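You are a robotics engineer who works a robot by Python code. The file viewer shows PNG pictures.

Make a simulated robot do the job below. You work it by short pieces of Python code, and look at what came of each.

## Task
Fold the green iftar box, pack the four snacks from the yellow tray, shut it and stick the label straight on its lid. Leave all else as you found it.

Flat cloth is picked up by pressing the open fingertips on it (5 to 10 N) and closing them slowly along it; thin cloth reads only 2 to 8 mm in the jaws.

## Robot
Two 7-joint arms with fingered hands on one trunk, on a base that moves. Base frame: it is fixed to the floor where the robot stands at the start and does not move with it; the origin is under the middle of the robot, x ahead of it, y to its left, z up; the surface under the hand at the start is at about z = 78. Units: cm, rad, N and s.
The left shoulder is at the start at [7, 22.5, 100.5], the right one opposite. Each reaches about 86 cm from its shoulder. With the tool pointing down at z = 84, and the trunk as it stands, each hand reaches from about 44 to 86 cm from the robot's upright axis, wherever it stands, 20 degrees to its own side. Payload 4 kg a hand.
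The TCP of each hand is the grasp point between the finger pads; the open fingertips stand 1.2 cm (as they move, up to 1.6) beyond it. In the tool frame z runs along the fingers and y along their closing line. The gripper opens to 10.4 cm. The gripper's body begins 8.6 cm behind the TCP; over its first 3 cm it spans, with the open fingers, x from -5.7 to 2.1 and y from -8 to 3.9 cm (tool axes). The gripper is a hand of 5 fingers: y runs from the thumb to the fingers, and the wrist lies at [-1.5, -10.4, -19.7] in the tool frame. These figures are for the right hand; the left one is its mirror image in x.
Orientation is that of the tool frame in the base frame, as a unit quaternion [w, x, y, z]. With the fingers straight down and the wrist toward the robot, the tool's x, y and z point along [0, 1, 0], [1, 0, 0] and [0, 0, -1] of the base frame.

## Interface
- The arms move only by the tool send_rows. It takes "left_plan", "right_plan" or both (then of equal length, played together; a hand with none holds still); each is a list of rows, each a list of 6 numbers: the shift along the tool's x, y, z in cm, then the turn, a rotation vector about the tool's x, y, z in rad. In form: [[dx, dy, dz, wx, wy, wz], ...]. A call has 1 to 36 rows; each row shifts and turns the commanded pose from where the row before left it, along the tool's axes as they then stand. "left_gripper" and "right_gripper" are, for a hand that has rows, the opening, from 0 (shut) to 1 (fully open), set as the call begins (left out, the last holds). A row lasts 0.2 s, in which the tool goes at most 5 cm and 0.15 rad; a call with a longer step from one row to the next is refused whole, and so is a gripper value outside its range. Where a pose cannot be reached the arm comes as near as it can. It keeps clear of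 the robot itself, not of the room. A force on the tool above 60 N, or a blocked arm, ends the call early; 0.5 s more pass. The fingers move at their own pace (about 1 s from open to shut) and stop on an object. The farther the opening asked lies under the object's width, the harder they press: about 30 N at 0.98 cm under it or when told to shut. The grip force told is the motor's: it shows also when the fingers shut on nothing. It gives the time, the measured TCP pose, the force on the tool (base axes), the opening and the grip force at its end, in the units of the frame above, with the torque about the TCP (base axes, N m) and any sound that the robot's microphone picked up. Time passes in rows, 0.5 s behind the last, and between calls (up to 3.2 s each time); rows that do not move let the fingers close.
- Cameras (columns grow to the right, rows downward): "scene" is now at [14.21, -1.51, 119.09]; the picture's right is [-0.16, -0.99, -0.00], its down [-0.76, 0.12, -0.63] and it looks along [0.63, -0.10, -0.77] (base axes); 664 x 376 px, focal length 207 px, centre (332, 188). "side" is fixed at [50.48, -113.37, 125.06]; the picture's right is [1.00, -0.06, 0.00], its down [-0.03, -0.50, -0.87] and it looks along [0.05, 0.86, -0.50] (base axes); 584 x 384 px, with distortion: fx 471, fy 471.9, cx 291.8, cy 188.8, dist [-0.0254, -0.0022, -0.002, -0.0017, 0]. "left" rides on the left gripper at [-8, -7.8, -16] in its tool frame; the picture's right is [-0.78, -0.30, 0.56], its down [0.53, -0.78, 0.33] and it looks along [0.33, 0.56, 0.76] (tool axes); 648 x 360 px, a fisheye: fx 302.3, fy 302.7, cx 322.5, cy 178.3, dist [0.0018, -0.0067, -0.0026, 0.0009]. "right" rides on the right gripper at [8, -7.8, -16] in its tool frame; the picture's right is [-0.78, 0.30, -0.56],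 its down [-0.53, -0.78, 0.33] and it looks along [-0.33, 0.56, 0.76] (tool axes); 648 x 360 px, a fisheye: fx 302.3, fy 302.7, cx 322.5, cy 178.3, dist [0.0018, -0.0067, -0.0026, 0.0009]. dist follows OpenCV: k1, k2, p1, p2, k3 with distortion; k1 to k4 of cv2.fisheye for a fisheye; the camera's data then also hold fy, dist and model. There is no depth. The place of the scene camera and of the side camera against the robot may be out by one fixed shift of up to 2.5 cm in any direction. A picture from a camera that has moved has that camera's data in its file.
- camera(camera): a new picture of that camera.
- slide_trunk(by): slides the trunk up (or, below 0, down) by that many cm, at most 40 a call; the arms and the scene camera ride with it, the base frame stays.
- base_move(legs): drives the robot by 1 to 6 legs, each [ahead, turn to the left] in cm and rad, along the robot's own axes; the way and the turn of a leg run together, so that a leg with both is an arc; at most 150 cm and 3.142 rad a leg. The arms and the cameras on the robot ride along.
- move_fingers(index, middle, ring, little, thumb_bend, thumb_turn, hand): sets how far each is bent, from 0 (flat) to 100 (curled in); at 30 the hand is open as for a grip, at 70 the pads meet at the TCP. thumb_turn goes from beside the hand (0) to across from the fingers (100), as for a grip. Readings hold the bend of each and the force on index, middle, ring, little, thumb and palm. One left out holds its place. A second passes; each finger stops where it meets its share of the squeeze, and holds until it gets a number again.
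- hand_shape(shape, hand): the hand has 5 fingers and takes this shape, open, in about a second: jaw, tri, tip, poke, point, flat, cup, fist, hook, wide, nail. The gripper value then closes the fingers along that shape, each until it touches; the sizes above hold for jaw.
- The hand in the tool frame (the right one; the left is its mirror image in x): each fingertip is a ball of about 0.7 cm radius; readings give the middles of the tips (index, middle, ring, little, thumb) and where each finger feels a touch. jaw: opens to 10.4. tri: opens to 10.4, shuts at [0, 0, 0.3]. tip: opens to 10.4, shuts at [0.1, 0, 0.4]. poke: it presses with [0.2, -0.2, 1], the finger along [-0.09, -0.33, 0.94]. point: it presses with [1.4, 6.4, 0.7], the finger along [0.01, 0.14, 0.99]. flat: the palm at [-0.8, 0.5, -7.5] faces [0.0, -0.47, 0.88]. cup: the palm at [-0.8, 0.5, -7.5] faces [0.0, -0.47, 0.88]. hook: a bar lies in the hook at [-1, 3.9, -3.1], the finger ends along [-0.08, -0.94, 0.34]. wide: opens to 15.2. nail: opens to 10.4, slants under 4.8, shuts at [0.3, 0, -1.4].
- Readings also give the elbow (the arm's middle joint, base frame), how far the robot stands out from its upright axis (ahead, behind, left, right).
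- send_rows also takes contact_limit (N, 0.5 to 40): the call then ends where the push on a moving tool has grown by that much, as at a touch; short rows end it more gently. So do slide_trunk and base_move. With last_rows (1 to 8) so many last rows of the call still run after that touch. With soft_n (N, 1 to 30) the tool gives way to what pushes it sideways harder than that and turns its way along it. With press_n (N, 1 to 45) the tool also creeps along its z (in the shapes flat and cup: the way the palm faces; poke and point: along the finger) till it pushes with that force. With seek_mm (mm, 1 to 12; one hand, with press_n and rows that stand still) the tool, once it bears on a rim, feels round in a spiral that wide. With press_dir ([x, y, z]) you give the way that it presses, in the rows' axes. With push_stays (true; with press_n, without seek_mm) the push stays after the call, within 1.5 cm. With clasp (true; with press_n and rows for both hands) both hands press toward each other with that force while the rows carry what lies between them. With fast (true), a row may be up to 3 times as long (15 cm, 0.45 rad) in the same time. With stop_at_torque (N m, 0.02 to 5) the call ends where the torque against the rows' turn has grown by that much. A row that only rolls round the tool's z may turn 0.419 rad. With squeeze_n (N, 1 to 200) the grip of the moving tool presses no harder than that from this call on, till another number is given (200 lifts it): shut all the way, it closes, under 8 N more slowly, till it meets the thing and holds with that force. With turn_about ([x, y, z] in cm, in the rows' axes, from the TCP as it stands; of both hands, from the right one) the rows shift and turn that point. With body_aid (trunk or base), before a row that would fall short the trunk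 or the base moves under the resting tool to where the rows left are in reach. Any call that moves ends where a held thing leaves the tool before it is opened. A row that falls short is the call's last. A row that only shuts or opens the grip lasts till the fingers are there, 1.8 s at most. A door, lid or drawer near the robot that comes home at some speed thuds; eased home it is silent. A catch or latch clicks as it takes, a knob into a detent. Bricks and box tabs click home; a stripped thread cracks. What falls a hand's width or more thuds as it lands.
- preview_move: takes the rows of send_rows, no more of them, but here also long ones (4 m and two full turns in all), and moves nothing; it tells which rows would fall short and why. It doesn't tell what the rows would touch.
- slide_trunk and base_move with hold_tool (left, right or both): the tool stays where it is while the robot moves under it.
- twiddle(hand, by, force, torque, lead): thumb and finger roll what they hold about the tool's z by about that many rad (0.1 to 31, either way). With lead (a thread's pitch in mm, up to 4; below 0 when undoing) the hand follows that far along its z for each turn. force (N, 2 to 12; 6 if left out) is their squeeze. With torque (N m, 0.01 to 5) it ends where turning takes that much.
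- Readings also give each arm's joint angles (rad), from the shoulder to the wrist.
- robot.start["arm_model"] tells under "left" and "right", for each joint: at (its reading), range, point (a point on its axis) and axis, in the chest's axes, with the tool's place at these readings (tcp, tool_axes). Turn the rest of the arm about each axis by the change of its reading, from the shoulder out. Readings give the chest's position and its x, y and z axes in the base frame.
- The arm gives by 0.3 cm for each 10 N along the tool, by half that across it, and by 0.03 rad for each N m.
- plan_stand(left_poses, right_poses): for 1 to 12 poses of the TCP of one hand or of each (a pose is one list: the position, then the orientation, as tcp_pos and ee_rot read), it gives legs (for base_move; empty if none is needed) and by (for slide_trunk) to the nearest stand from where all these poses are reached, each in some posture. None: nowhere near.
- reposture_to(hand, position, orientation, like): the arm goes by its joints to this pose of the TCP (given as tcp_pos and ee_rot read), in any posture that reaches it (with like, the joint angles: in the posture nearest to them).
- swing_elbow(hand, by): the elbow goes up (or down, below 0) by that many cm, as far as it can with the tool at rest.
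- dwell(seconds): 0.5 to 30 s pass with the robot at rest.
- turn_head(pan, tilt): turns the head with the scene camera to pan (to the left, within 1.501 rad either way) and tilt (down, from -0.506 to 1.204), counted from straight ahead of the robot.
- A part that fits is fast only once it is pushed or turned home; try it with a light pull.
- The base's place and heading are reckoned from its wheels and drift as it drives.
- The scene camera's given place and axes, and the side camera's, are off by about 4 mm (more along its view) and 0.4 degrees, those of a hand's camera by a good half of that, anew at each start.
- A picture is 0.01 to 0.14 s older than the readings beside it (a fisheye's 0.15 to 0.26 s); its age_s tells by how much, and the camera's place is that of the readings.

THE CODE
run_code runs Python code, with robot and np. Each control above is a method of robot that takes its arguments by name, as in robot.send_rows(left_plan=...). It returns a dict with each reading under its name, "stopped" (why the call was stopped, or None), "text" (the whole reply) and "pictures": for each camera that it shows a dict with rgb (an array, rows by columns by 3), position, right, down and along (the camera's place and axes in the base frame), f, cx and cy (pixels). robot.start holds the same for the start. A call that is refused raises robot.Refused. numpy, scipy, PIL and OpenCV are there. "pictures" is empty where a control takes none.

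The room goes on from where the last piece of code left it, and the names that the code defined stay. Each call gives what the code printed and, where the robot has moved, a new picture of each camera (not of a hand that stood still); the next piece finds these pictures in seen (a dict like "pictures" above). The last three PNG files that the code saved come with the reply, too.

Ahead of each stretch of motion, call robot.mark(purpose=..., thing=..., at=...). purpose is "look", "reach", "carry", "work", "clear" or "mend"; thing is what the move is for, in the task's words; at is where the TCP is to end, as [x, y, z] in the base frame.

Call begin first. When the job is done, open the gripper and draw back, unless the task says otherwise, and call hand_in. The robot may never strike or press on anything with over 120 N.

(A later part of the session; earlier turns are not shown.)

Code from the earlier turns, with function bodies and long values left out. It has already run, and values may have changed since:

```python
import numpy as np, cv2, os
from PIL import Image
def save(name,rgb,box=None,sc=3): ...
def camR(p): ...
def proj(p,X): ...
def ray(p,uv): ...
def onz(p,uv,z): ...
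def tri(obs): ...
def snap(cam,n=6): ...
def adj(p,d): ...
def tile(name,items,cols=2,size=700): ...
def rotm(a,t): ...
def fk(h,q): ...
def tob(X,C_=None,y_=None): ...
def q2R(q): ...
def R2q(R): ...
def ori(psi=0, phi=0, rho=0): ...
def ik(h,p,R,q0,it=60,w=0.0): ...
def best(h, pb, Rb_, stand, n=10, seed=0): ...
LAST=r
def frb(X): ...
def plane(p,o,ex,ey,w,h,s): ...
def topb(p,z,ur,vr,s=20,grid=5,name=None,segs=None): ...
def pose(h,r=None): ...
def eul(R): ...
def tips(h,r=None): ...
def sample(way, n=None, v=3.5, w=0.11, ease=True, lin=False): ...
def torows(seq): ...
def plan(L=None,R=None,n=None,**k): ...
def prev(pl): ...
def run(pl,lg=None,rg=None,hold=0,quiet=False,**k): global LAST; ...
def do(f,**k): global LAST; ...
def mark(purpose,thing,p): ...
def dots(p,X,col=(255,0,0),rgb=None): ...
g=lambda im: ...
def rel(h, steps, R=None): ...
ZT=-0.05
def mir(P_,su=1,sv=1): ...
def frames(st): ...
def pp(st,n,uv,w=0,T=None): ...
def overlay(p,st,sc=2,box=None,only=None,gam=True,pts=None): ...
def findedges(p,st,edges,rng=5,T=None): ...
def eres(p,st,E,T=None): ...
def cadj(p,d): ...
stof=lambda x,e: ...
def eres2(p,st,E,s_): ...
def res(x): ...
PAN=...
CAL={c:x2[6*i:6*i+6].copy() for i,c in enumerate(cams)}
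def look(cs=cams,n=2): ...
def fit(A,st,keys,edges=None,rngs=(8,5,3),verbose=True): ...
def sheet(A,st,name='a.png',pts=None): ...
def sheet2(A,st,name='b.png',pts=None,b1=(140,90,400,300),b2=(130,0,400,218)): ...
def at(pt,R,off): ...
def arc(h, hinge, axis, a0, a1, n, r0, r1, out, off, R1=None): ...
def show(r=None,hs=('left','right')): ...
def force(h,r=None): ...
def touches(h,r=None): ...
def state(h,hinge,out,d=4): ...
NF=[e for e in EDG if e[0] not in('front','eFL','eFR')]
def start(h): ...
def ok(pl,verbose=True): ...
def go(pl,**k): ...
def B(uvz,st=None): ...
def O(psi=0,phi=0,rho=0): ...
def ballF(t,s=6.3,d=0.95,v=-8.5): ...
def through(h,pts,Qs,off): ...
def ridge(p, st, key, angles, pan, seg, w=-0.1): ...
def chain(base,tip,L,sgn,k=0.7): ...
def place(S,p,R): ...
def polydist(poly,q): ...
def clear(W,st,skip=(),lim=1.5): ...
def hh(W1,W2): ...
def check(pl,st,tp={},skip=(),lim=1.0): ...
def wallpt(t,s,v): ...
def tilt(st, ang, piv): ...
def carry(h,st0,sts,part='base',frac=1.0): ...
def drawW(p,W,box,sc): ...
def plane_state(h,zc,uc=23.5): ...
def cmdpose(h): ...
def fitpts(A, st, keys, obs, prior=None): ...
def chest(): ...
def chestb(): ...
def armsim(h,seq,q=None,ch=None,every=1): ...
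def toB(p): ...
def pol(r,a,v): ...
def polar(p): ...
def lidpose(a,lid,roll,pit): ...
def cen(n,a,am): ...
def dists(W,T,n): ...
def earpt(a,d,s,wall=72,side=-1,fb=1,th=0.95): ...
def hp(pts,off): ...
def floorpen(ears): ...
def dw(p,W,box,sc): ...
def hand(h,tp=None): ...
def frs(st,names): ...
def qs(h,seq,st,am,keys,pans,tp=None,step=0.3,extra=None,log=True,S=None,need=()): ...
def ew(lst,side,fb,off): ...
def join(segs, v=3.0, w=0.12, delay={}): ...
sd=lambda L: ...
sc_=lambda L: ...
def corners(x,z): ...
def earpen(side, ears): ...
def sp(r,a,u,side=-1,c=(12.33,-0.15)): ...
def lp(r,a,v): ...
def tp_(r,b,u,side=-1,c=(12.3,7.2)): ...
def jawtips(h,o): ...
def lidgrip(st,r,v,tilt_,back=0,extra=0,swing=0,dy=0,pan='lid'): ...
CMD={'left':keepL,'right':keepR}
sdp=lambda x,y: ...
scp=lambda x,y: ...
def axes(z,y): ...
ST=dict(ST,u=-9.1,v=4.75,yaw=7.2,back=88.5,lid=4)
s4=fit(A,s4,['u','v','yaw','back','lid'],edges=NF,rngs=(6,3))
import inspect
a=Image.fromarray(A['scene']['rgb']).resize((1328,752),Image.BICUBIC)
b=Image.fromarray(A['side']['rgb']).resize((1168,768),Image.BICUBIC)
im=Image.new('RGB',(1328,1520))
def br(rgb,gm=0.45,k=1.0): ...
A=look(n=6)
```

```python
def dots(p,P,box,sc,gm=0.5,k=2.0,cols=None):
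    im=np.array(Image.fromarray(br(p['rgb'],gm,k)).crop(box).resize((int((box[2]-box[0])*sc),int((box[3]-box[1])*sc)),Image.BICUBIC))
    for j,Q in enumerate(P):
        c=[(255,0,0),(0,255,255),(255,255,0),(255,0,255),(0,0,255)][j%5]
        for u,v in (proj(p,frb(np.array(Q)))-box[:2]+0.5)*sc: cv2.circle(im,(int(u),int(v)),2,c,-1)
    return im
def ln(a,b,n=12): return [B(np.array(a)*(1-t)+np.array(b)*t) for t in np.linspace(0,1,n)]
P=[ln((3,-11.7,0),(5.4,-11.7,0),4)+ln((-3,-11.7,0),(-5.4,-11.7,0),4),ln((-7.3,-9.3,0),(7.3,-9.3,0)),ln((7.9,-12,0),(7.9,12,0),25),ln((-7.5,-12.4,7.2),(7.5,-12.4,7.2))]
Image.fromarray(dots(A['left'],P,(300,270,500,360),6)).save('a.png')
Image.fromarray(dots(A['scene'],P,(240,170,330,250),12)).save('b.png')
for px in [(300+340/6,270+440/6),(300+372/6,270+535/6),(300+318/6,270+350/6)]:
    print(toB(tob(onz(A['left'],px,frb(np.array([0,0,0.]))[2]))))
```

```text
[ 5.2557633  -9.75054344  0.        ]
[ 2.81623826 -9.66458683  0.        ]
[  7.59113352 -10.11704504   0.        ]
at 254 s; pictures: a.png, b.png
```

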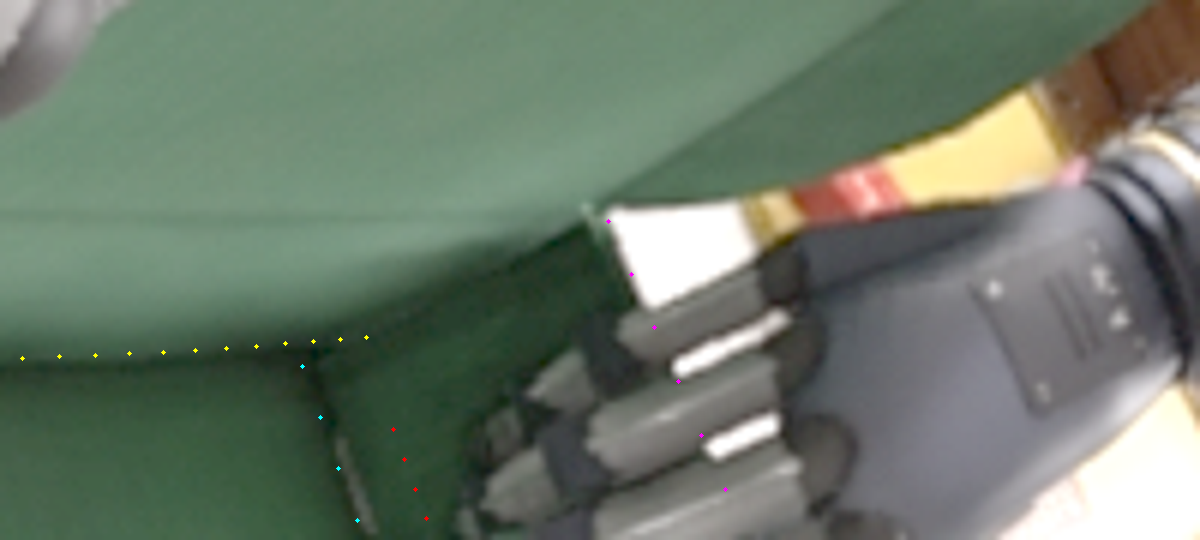

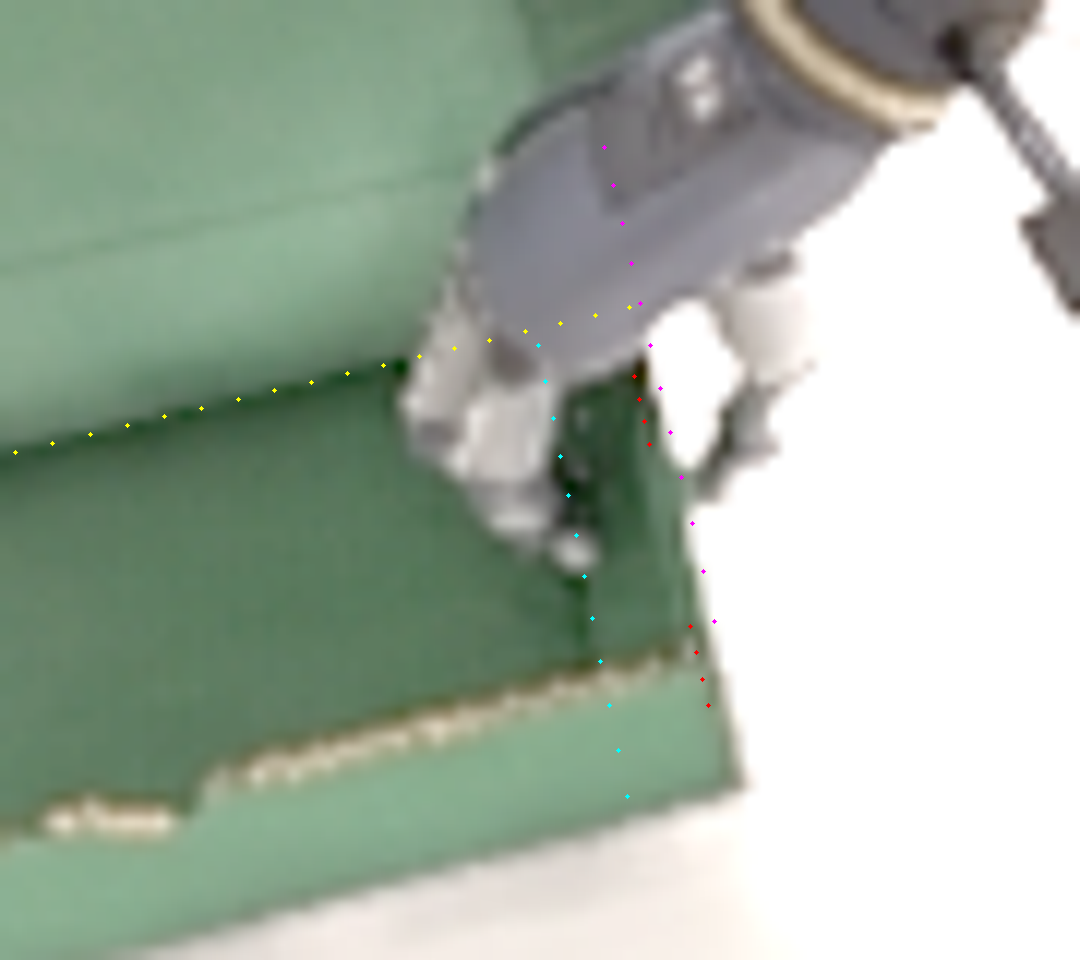

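```python
def rotabout(h,c,ax,angs,d=(0,0,0)):
    p,Q=start(h); a=rotm([0,0,1],np.radians(ST['yaw']))@np.array(ax,float); seq=[(p,Q)]
    for i,t in enumerate(angs):
        D=rotm(a,np.radians(t)); seq.append((D@(p-c)+c+np.array(d,float)*(i+1)/len(angs),D@Q))
    return {h:seq}
print(CMD['right'],pose('right')[0])
c=touches('right')[4]
pl=rotabout('right',c,(1,0,0),[0,1,2,3,4,4,4,4])
mark('work','right inner wall of the box',pl['right'][-1][0])
r=go(pl,rg=0,squeeze_n=200)
print('tips box',[toB(t).round(2).tolist() for t in tips('right')])
```

```text
(array([-8.43227492, -7.39729589,  3.19074891]), array([[-0.9921147 , -0.12525688, -0.00437407],
       [-0.12533323,  0.99151033,  0.0346243 ],
       [ 0.        ,  0.0348995 , -0.99939083]])) [-8.37674028 -7.66816016  2.92      ]
t: 255.8
right p [-8.41 -7.88  2.96] eul [97.2  4.9 -0.3] F [-1.6 -8.4  0.2] w 1.65 ff [9.6, 3.6, 2.1, 0.1, 23.2, 0.1] q [1.34, 0.39, -1.75, 1.38, 2.04, -0.76, -1.01] el [-22. -44.  32.]
   tips [[-9.19, -6.07, 2.8], [-7.66, -5.86, 2.89], [-5.99, -5.72, 3.19], [-4.53, -5.33, 4.4], [-8.54, -7.81, 3.01]] touch {0: [-9.23, -6.56, 2.82], 1: [-7.62, -6.27, 2.9], 2: [-5.87, -6.21, 3.21], 4: [-8.56, -7.39, 2.93]}
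tips box [[-1.44, -10.73, 2.8], [0.09, -10.71, 2.89], [1.77, -10.77, 3.19], [3.27, -10.58, 4.4], [-1.02, -12.53, 3.01]]
at 256 s; pictures: scene, right, side
```

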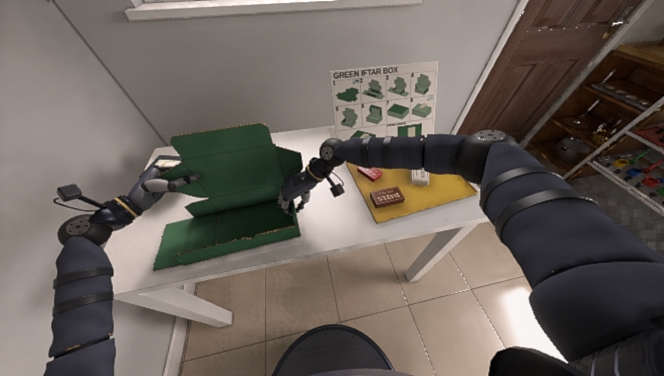

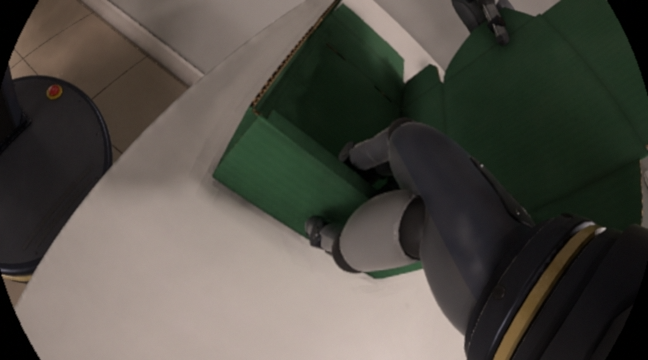

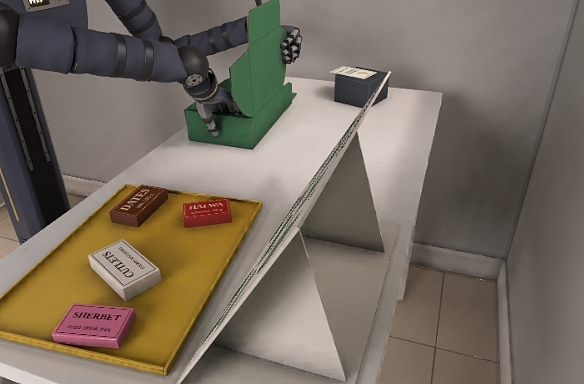

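```python
A=look(n=5)
s5=fit(A,dict(ST,front=88,outR=90),['u','v','yaw','back','lid','front','outR'],edges=NF,rngs=(5,3,2))
P=[ln((3,-11.7,0),(5.4,-11.7,0),4)+ln((-3,-11.7,0),(-5.4,-11.7,0),4),ln((-7.3,-9.3,0),(7.3,-9.3,0)),ln((7.9,-12,0),(7.9,12,0),25),ln((-7.5,-12.4,7.2),(7.5,-12.4,7.2))]
Image.fromarray(dots(A['left'],P,(300,270,500,360),6)).save('a.png')
Image.fromarray(dots(A['scene'],P,(240,170,330,250),10)).save('b.png')
save('c.png',br(A['right']['rgb'],0.5,2.0),(190,60,450,290),4)
show()
```

```text
{'u': -8.62, 'v': 5.0, 'yaw': 7.13, 'back': 93.09, 'lid': -0.95, 'front': 88.0, 'outR': 82.35} {'left': (4, 1.21), 'right': (27, 0.78), 'side': (19, 0.42), 'scene': (42, 0.64)}
t: 255.8
left p [-2.47 16.7  17.06] eul [-10.1  23.2 -78.9] F [0.8 6.1 7.7] w 0.0 ff [17.6, 6.0, 3.4, 2.8, 28.2, 0.0] q [0.15, 0.46, 0.26, 1.65, 1.62, -0.98, 0.31] el [-46.  27.  10.]
   tips [[-2.12, 16.4, 17.55], [-1.93, 16.63, 15.89], [-2.02, 17.28, 14.23], [-2.46, 18.81, 13.23], [-3.17, 16.27, 16.96]] touch {0: [-2.4, 16.29, 17.61], 1: [-2.4, 16.54, 15.89], 2: [-2.48, 17.22, 14.31], 3: [-2.89, 18.75, 13.13], 4: [-2.82, 16.36, 16.99]}
right p [-8.41 -7.88  2.96] eul [97.2  4.9 -0.3] F [-1.6 -8.4  0.2] w 1.65 ff [9.6, 3.6, 2.1, 0.1, 23.2, 0.1] q [1.34, 0.39, -1.75, 1.38, 2.04, -0.76, -1.01] el [-22. -44.  32.]
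   tips [[-9.19, -6.07, 2.8], [-7.66, -5.86, 2.89], [-5.99, -5.72, 3.19], [-4.53, -5.33, 4.4], [-8.54, -7.81, 3.01]] touch {0: [-9.23, -6.56, 2.82], 1: [-7.62, -6.27, 2.9], 2: [-5.87, -6.21, 3.21], 4: [-8.56, -7.39, 2.93]}
at 256 s; pictures: a.png, b.png, c.png
```

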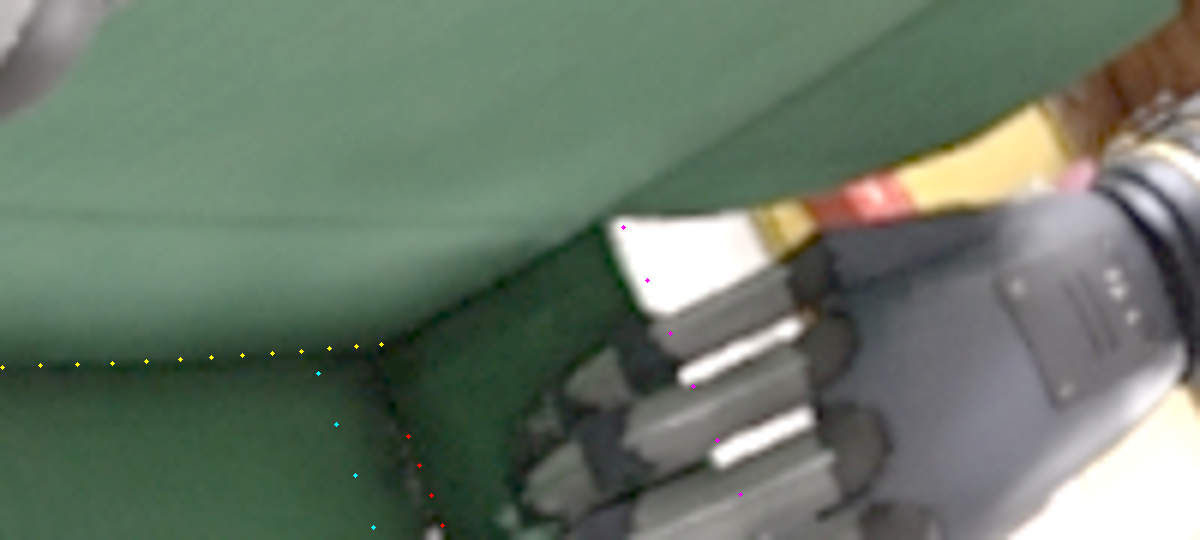

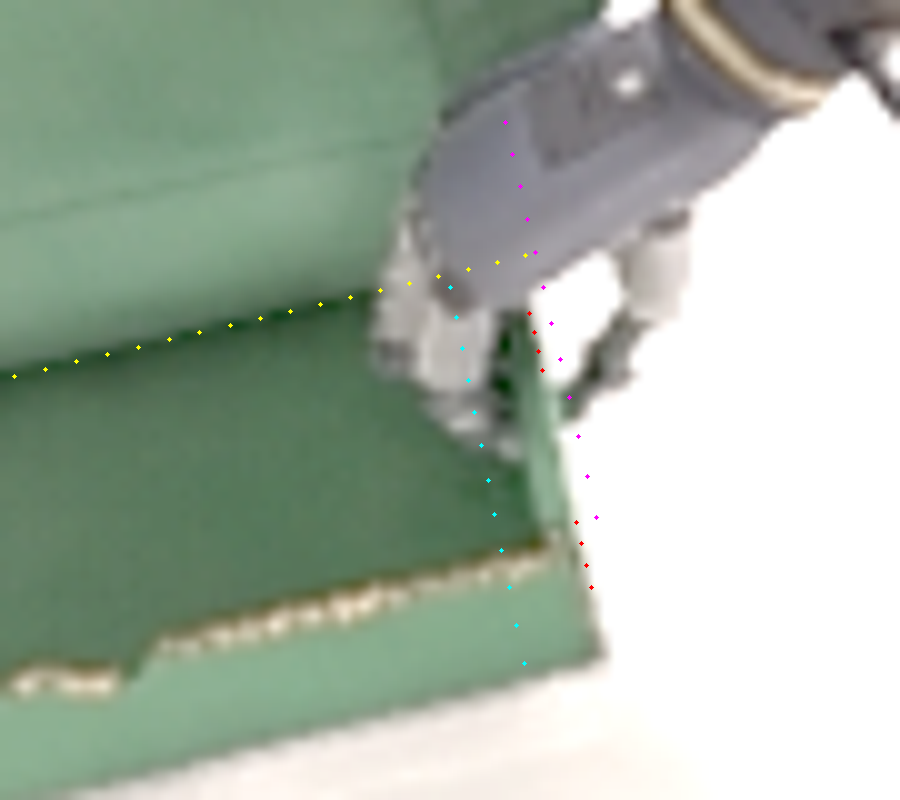

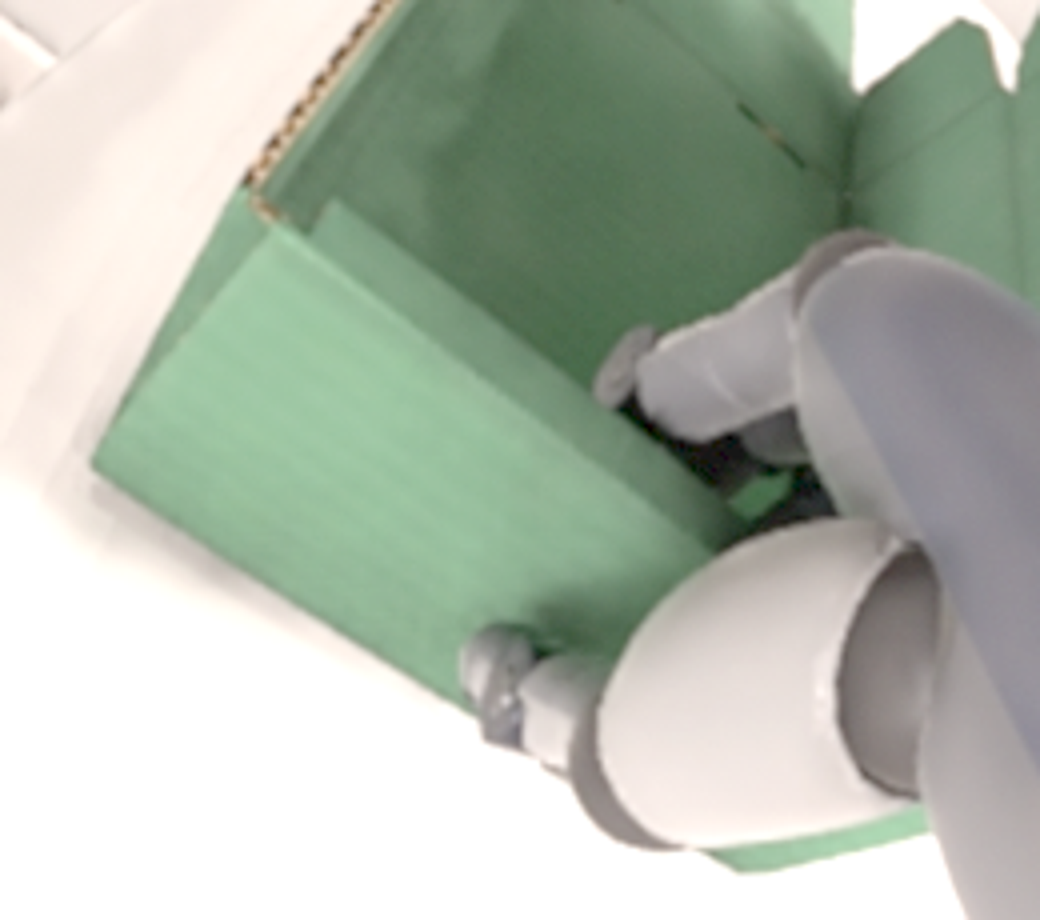

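```python
c=touches('right')[4]
pl=rotabout('right',c,(1,0,0),[-1.5,-3,-4.5,-6,-7.5,-9],d=B((0,-0.8,-0.45))-B((0,0,0)))
mark('work','right inner wall of the box',pl['right'][-1][0])
r=go(pl,hold=2)
print('tips box',[toB(t).round(2).tolist() for t in tips('right')]); show(hs=['left'])
```

```text
t: 257.5
right p [-8.3  -8.2   2.92] eul [97.5 -3.1 -0.3] F [-0.2  1.2  1.9] w 1.36 ff [11.8, 6.7, 3.1, 0.3, 20.3, 0.1] q [1.44, 0.32, -1.86, 1.38, 1.97, -0.78, -0.88] el [-21. -42.  34.]
   tips [[-9.11, -6.37, 2.5], [-7.48, -6.13, 2.68], [-5.9, -6.0, 2.89], [-4.42, -5.71, 4.0], [-8.35, -8.13, 2.88]] touch {0: [-9.02, -6.81, 2.58], 1: [-7.44, -6.55, 2.6], 2: [-5.81, -6.45, 2.86], 4: [-8.41, -7.76, 2.85]}
tips box [[-1.4, -11.03, 2.5], [0.25, -11.0, 2.68], [1.83, -11.07, 2.89], [3.33, -10.96, 4.0], [-0.87, -12.87, 2.88]]
t: 257.5
left p [-2.52 16.47 17.09] eul [ -9.7  22.6 -78.9] F [0.5 2.2 8.6] w 0.0 ff [17.6, 5.7, 2.9, 2.3, 27.6, 0.0] q [0.15, 0.46, 0.26, 1.66, 1.62, -0.98, 0.32] el [-46.  27.  10.]
   tips [[-2.18, 16.04, 17.59], [-1.98, 16.39, 15.92], [-2.08, 17.04, 14.26], [-2.52, 18.58, 13.26], [-3.23, 16.03, 16.99]] touch {0: [-2.53, 15.98, 17.65], 1: [-2.5, 16.29, 15.88], 2: [-2.54, 16.97, 14.3], 3: [-2.88, 18.49, 13.15], 4: [-2.79, 16.15, 17.03]}
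at 258 s; pictures: scene, right, side
```

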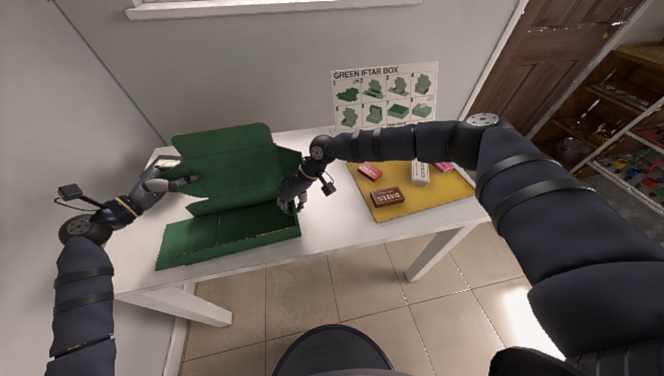

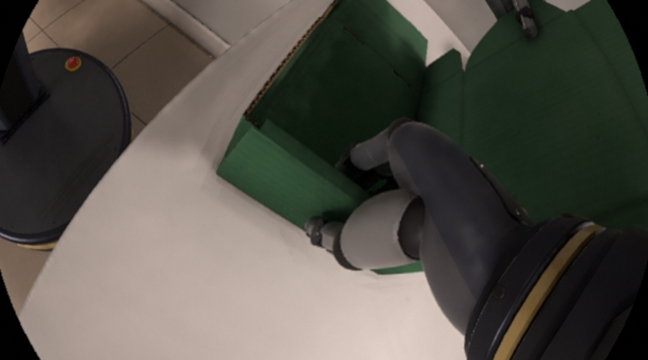

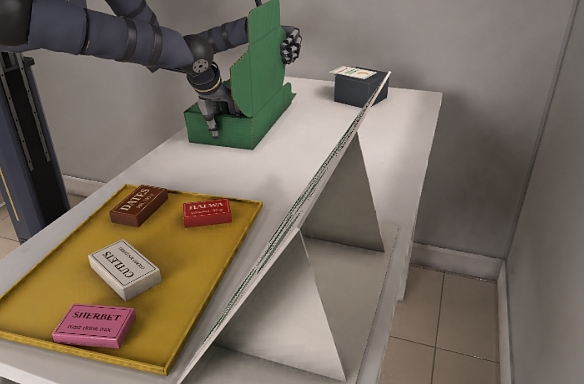

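```python
print(LAST['text'][:300]); print([k for k in LAST.keys() if not k.startswith(('left','right'))])
A=look(n=6)
s5=fit(A,dict(ST,front=88,outR=90),['u','v','yaw','back','lid','front','outR'],edges=NF,rngs=(5,3,2))
Image.fromarray(dots(A['left'],P,(300,270,500,360),6)).save('a.png')
save('b.png',br(A['side']['rgb'],0.6,1.5),(175,85,275,160),12)
save('c.png',br(A['right']['rgb'],0.5,2.0),(200,80,400,240),6)
```

```text
t: 257.5
left_tcp_pos: [54.0, 4.59, 95.49]
left_ee_rot: [0.422, 0.614, 0.46, -0.483]
left_force: [0.8, 2.1, 8.6]
left_mean force: [1.44, 1.77, 8.56]
left_ft_torque: [-0.02, -0.06, -0.06]
left_gripper_width: 0.0
left_finger_force: 30.1
left_shape: jaw
left_bend: [71.0, 71.0, 71.0, 72.0, 69.0, 100.0]

['stopped', 'text', 't', 'trunk travel left (down, up)', 'robot x, y, heading', 'stands out', 'chest position', 'chest axes', 'head pan, tilt', 'pictures']
{'u': -8.54, 'v': 4.77, 'yaw': 7.64, 'back': 93.76, 'lid': -1.96, 'front': 88.0, 'outR': 85.05} {'left': (2, 1.31), 'right': (16, 1.04), 'side': (20, 0.48), 'scene': (34, 0.57)}
at 258 s; pictures: a.png, b.png, c.png
```

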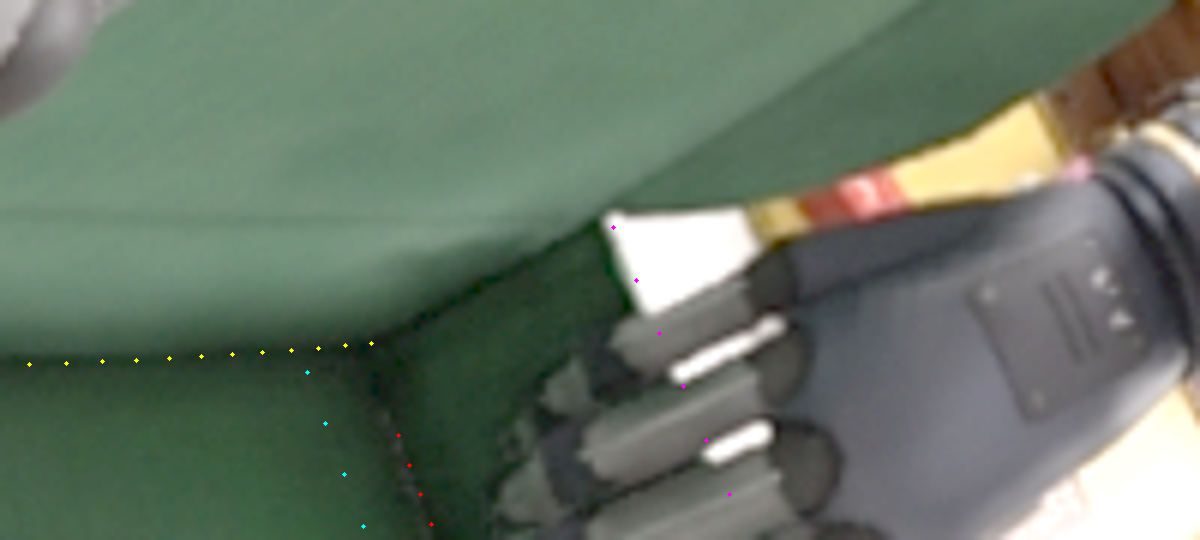

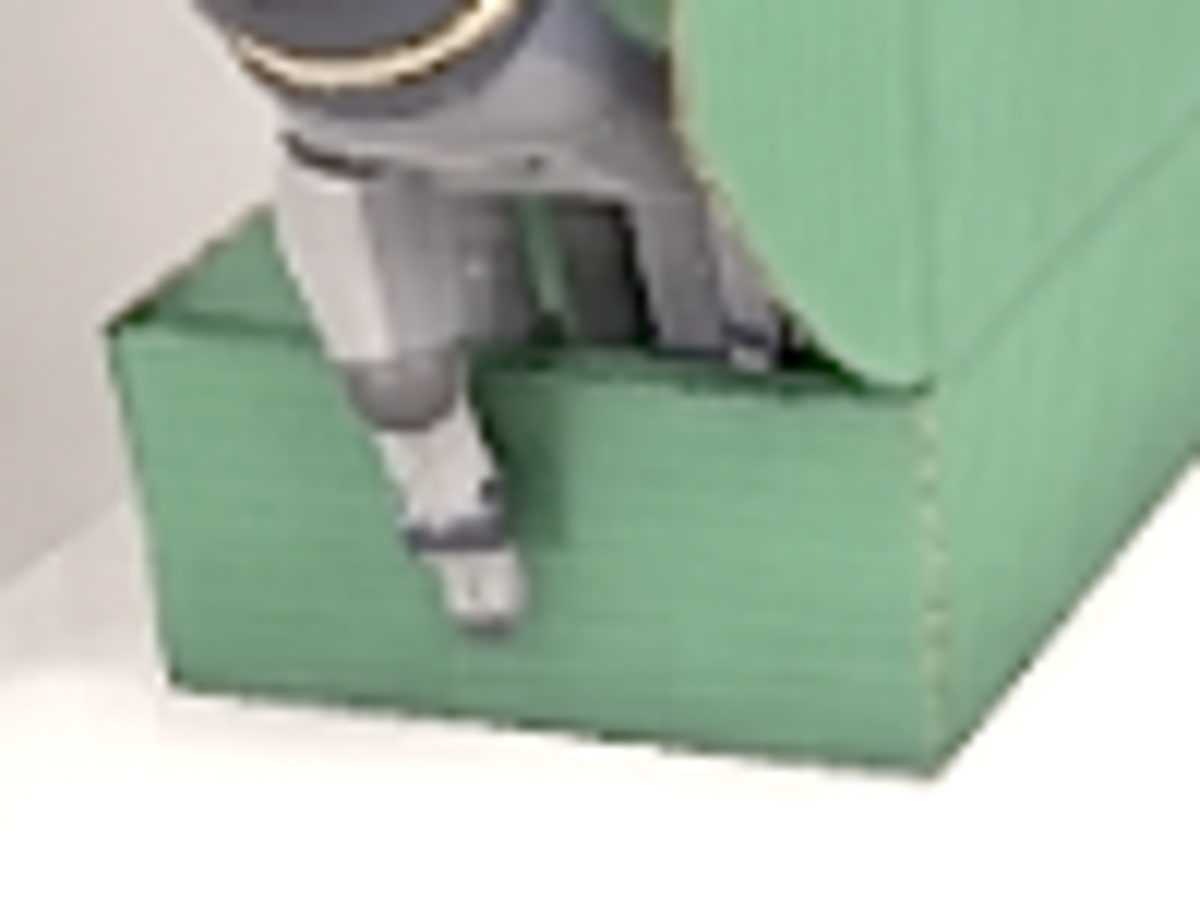

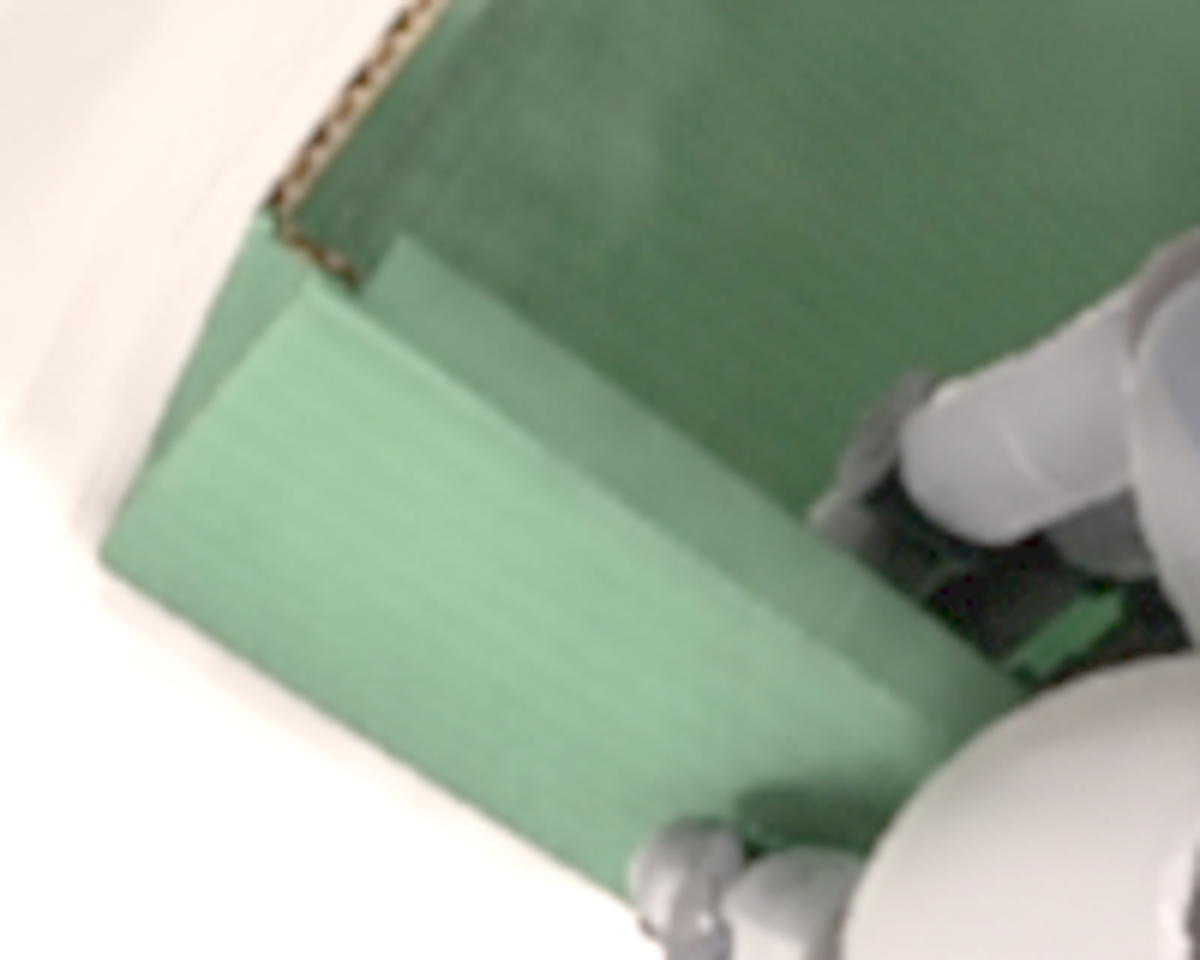

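```python
c=touches('right')[4]
pl=rotabout('right',c,(1,0,0),[-1,-2,-3,-4,-5,-6],d=B((0,-0.3,-1.0))-B((0,0,0)))
mark('work','right inner wall of the box',pl['right'][-1][0])
r=go(pl,hold=3)
print('tips box',[toB(t).round(2).tolist() for t in tips('right')]); show(hs=['left'])
```

```text
t: 259.4
right p [-8.29 -8.19  2.88] eul [97.4 -8.5 -0.4] F [-1.9  3.7 19.4] w 1.34 ff [16.9, 9.0, 3.2, 0.2, 26.5, 0.1] q [1.48, 0.27, -1.91, 1.37, 1.92, -0.81, -0.79] el [-20. -41.  35.]
   tips [[-9.09, -6.41, 2.28], [-7.5, -6.06, 2.48], [-5.88, -6.02, 2.68], [-4.36, -5.65, 3.79], [-8.39, -8.1, 2.76]] touch {0: [-9.04, -6.8, 2.34], 1: [-7.43, -6.57, 2.24], 2: [-5.77, -6.42, 2.68], 4: [-8.51, -7.71, 2.77]}
tips box [[-1.38, -11.07, 2.28], [0.23, -10.93, 2.48], [1.84, -11.08, 2.68], [3.39, -10.91, 3.79], [-0.9, -12.84, 2.76]]
t: 259.4
left p [-2.76 16.51 16.97] eul [-11.3  24.2 -78.7] F [1.7 2.1 6.4] w 0.0 ff [16.9, 5.5, 2.9, 4.6, 27.9, 0.0] q [0.15, 0.45, 0.26, 1.65, 1.62, -0.98, 0.31] el [-46.  27.  10.]
   tips [[-2.4, 16.12, 17.51], [-2.41, 16.36, 15.85], [-2.3, 17.09, 14.15], [-2.75, 18.55, 13.09], [-3.46, 16.12, 16.92]] touch {0: [-2.78, 16.03, 17.49], 1: [-2.69, 16.31, 15.78], 2: [-2.9, 17.03, 14.25], 3: [-3.21, 18.47, 13.04], 4: [-3.08, 16.05, 16.9]}
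at 259 s; pictures: scene, right, side
```

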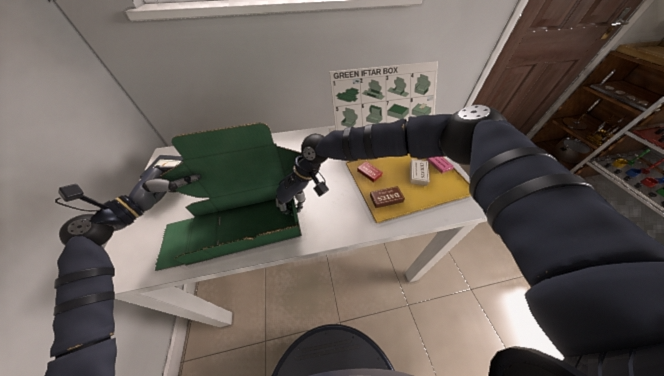

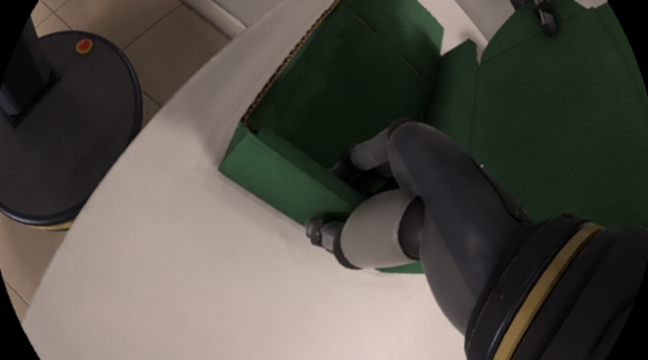

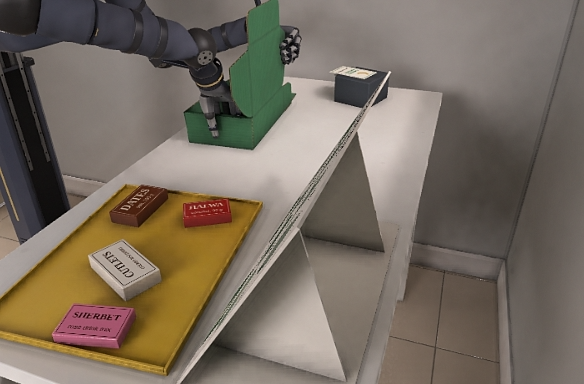

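```python
A=look(n=8)
s5=fit(A,dict(ST,front=88,outR=88,u=-8.6,yaw=7.5,back=93,lid=-2,topR=90,inR=90),['u','v','yaw','back','lid','front','outR'],edges=NF,rngs=(4,3,2))
print(NF)
Image.fromarray(dots(A['left'],[],(330,290,420,360),12,0.5,4)).save('a.png')
save('c.png',br(A['right']['rgb'],0.5,2.0),(205,105,305,195),11)
sheet2(A,s5,b1=(220,160,330,250),b2=(170,80,280,170))
```

```text
{'u': -8.45, 'v': 4.71, 'yaw': 7.9, 'back': 95.11, 'lid': -2.36, 'front': 88.0, 'outR': 86.42} {'left': (1, 1.41), 'right': (15, 0.87), 'side': (19, 0.67), 'scene': (37, 0.76)}
[('inL', (np.float64(-7.542059999999999), np.float64(20.8266)), (np.float64(-7.2893099999999995), np.float64(27.0948))), ('eBL', (np.float64(8.8968), np.float64(19.46175)), (np.float64(13.041899999999998), np.float64(19.46175))), ('eBL', (np.float64(14.689829999999997), np.float64(16.580399999999997)), (np.float64(14.9628), np.float64(12.839699999999999))), ('inL', (np.float64(7.542059999999999), np.float64(20.8266)), (np.float64(7.2893099999999995), np.float64(27.0948))), ('inL', (np.float64(-2.022), np.float64(27.448649999999997)), (np.float64(2.022), np.float64(27.448649999999997))), ('flL', (np.float64(22.3431), np.float64(17.56107)), (np.float64(27.296999999999997), np.float64(17.54085))), ('flL', (np.float64(27.85305), np.float64(17.085899999999995)), (np.float64(29.723399999999994), np.float64(11.828699999999998))), ('inR', (np.float64(-7.542059999999999), np.float64(-20.8266)), (np.float64(-7.2893099999999995), np.float64(-27.0948))), ('eBR', (np.float64(8.8968), np.float64(-19.46175)), (np.float64(13.041899999999998), np.float64(-19.46175))), ('eBR', (np.float64(14.689829999999997), np.float64(-16.580399999999997)), (np.float64(14.9628), np.float64(-12.839699999999999))), ('inR', (np.float64(7.542059999999999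), np.float64(-20.8266)), (np.float64(7.2893099999999995), np.float64(-27.0948))), ('inR', (np.float64(-2.022), np.float64(-27.448649999999997)), (np.float64(2.022), np.float64(-27.448649999999997))), ('flR', (np.float64(22.3431), np.float64(-17.56107)), (np.float64(27.296999999999997), np.float64(-17.54085))), ('flR', (np.float64(27.85305), np.float64(-17.085899999999995)), (np.float64(29.723399999999994), np.float64(-11.828699999999998)))]
at 259 s; pictures: a.png, c.png, b.png
```

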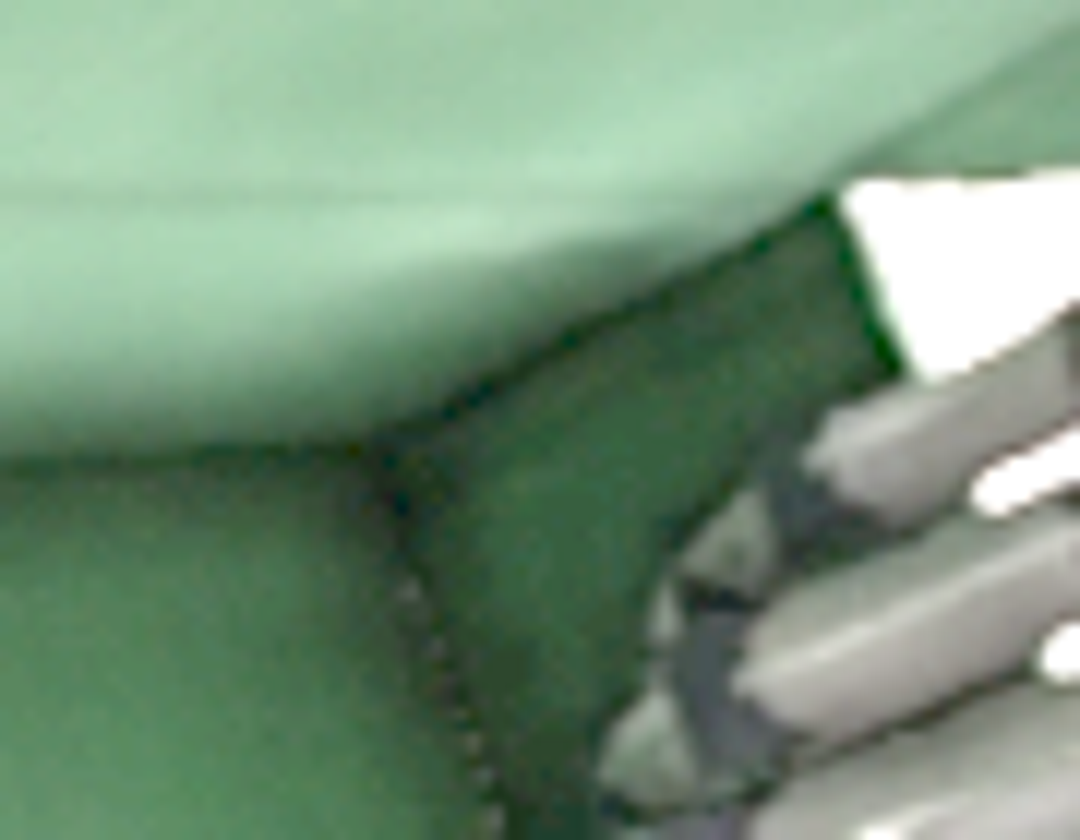

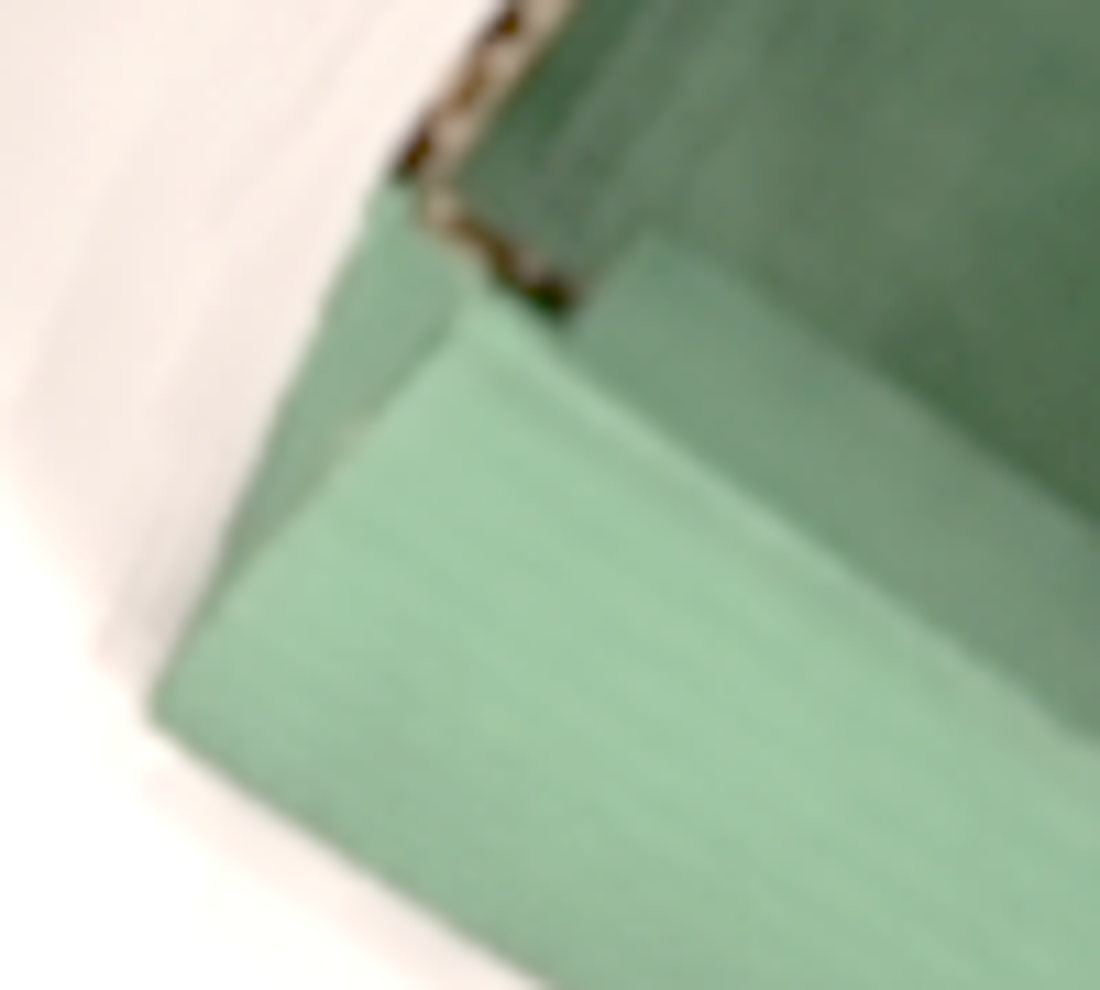

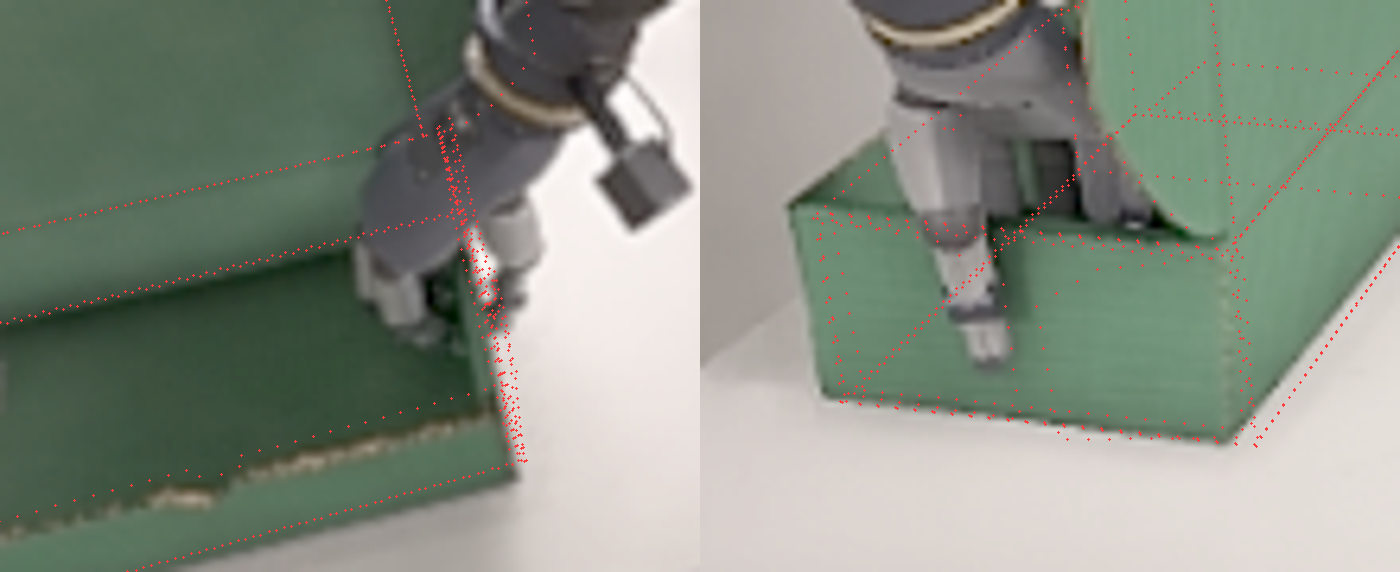

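```python
print(ZT, CAL)
save('a.png',br(A['right']['rgb'],0.5,1.6),(190,0,470,290),4)
save('b.png',br(A['scene']['rgb'],0.5,1.6),(140,110,330,280),7)
save('c.png',br(A['side']['rgb'],0.6,1.4),(170,0,320,160),7)
```

```text
-0.05 {'left': array([ 0.11331707,  0.04674298,  0.19764604, -0.00523724,  0.00048208,
       -0.00358397]), 'right': array([-0.08753844,  0.19552145, -0.3841276 ,  0.00172164,  0.00131208,
       -0.00793918]), 'side': array([-0.54207921,  1.18710045, -0.49799992,  0.00265511,  0.00311114,
       -0.00522029]), 'scene': array([ 3.39345037e-01,  4.34483098e-01,  1.02534081e+00, -5.46248851e-03,
        5.04767569e-04, -9.29598050e-03])}
at 259 s; pictures: a.png, b.png, c.png
```

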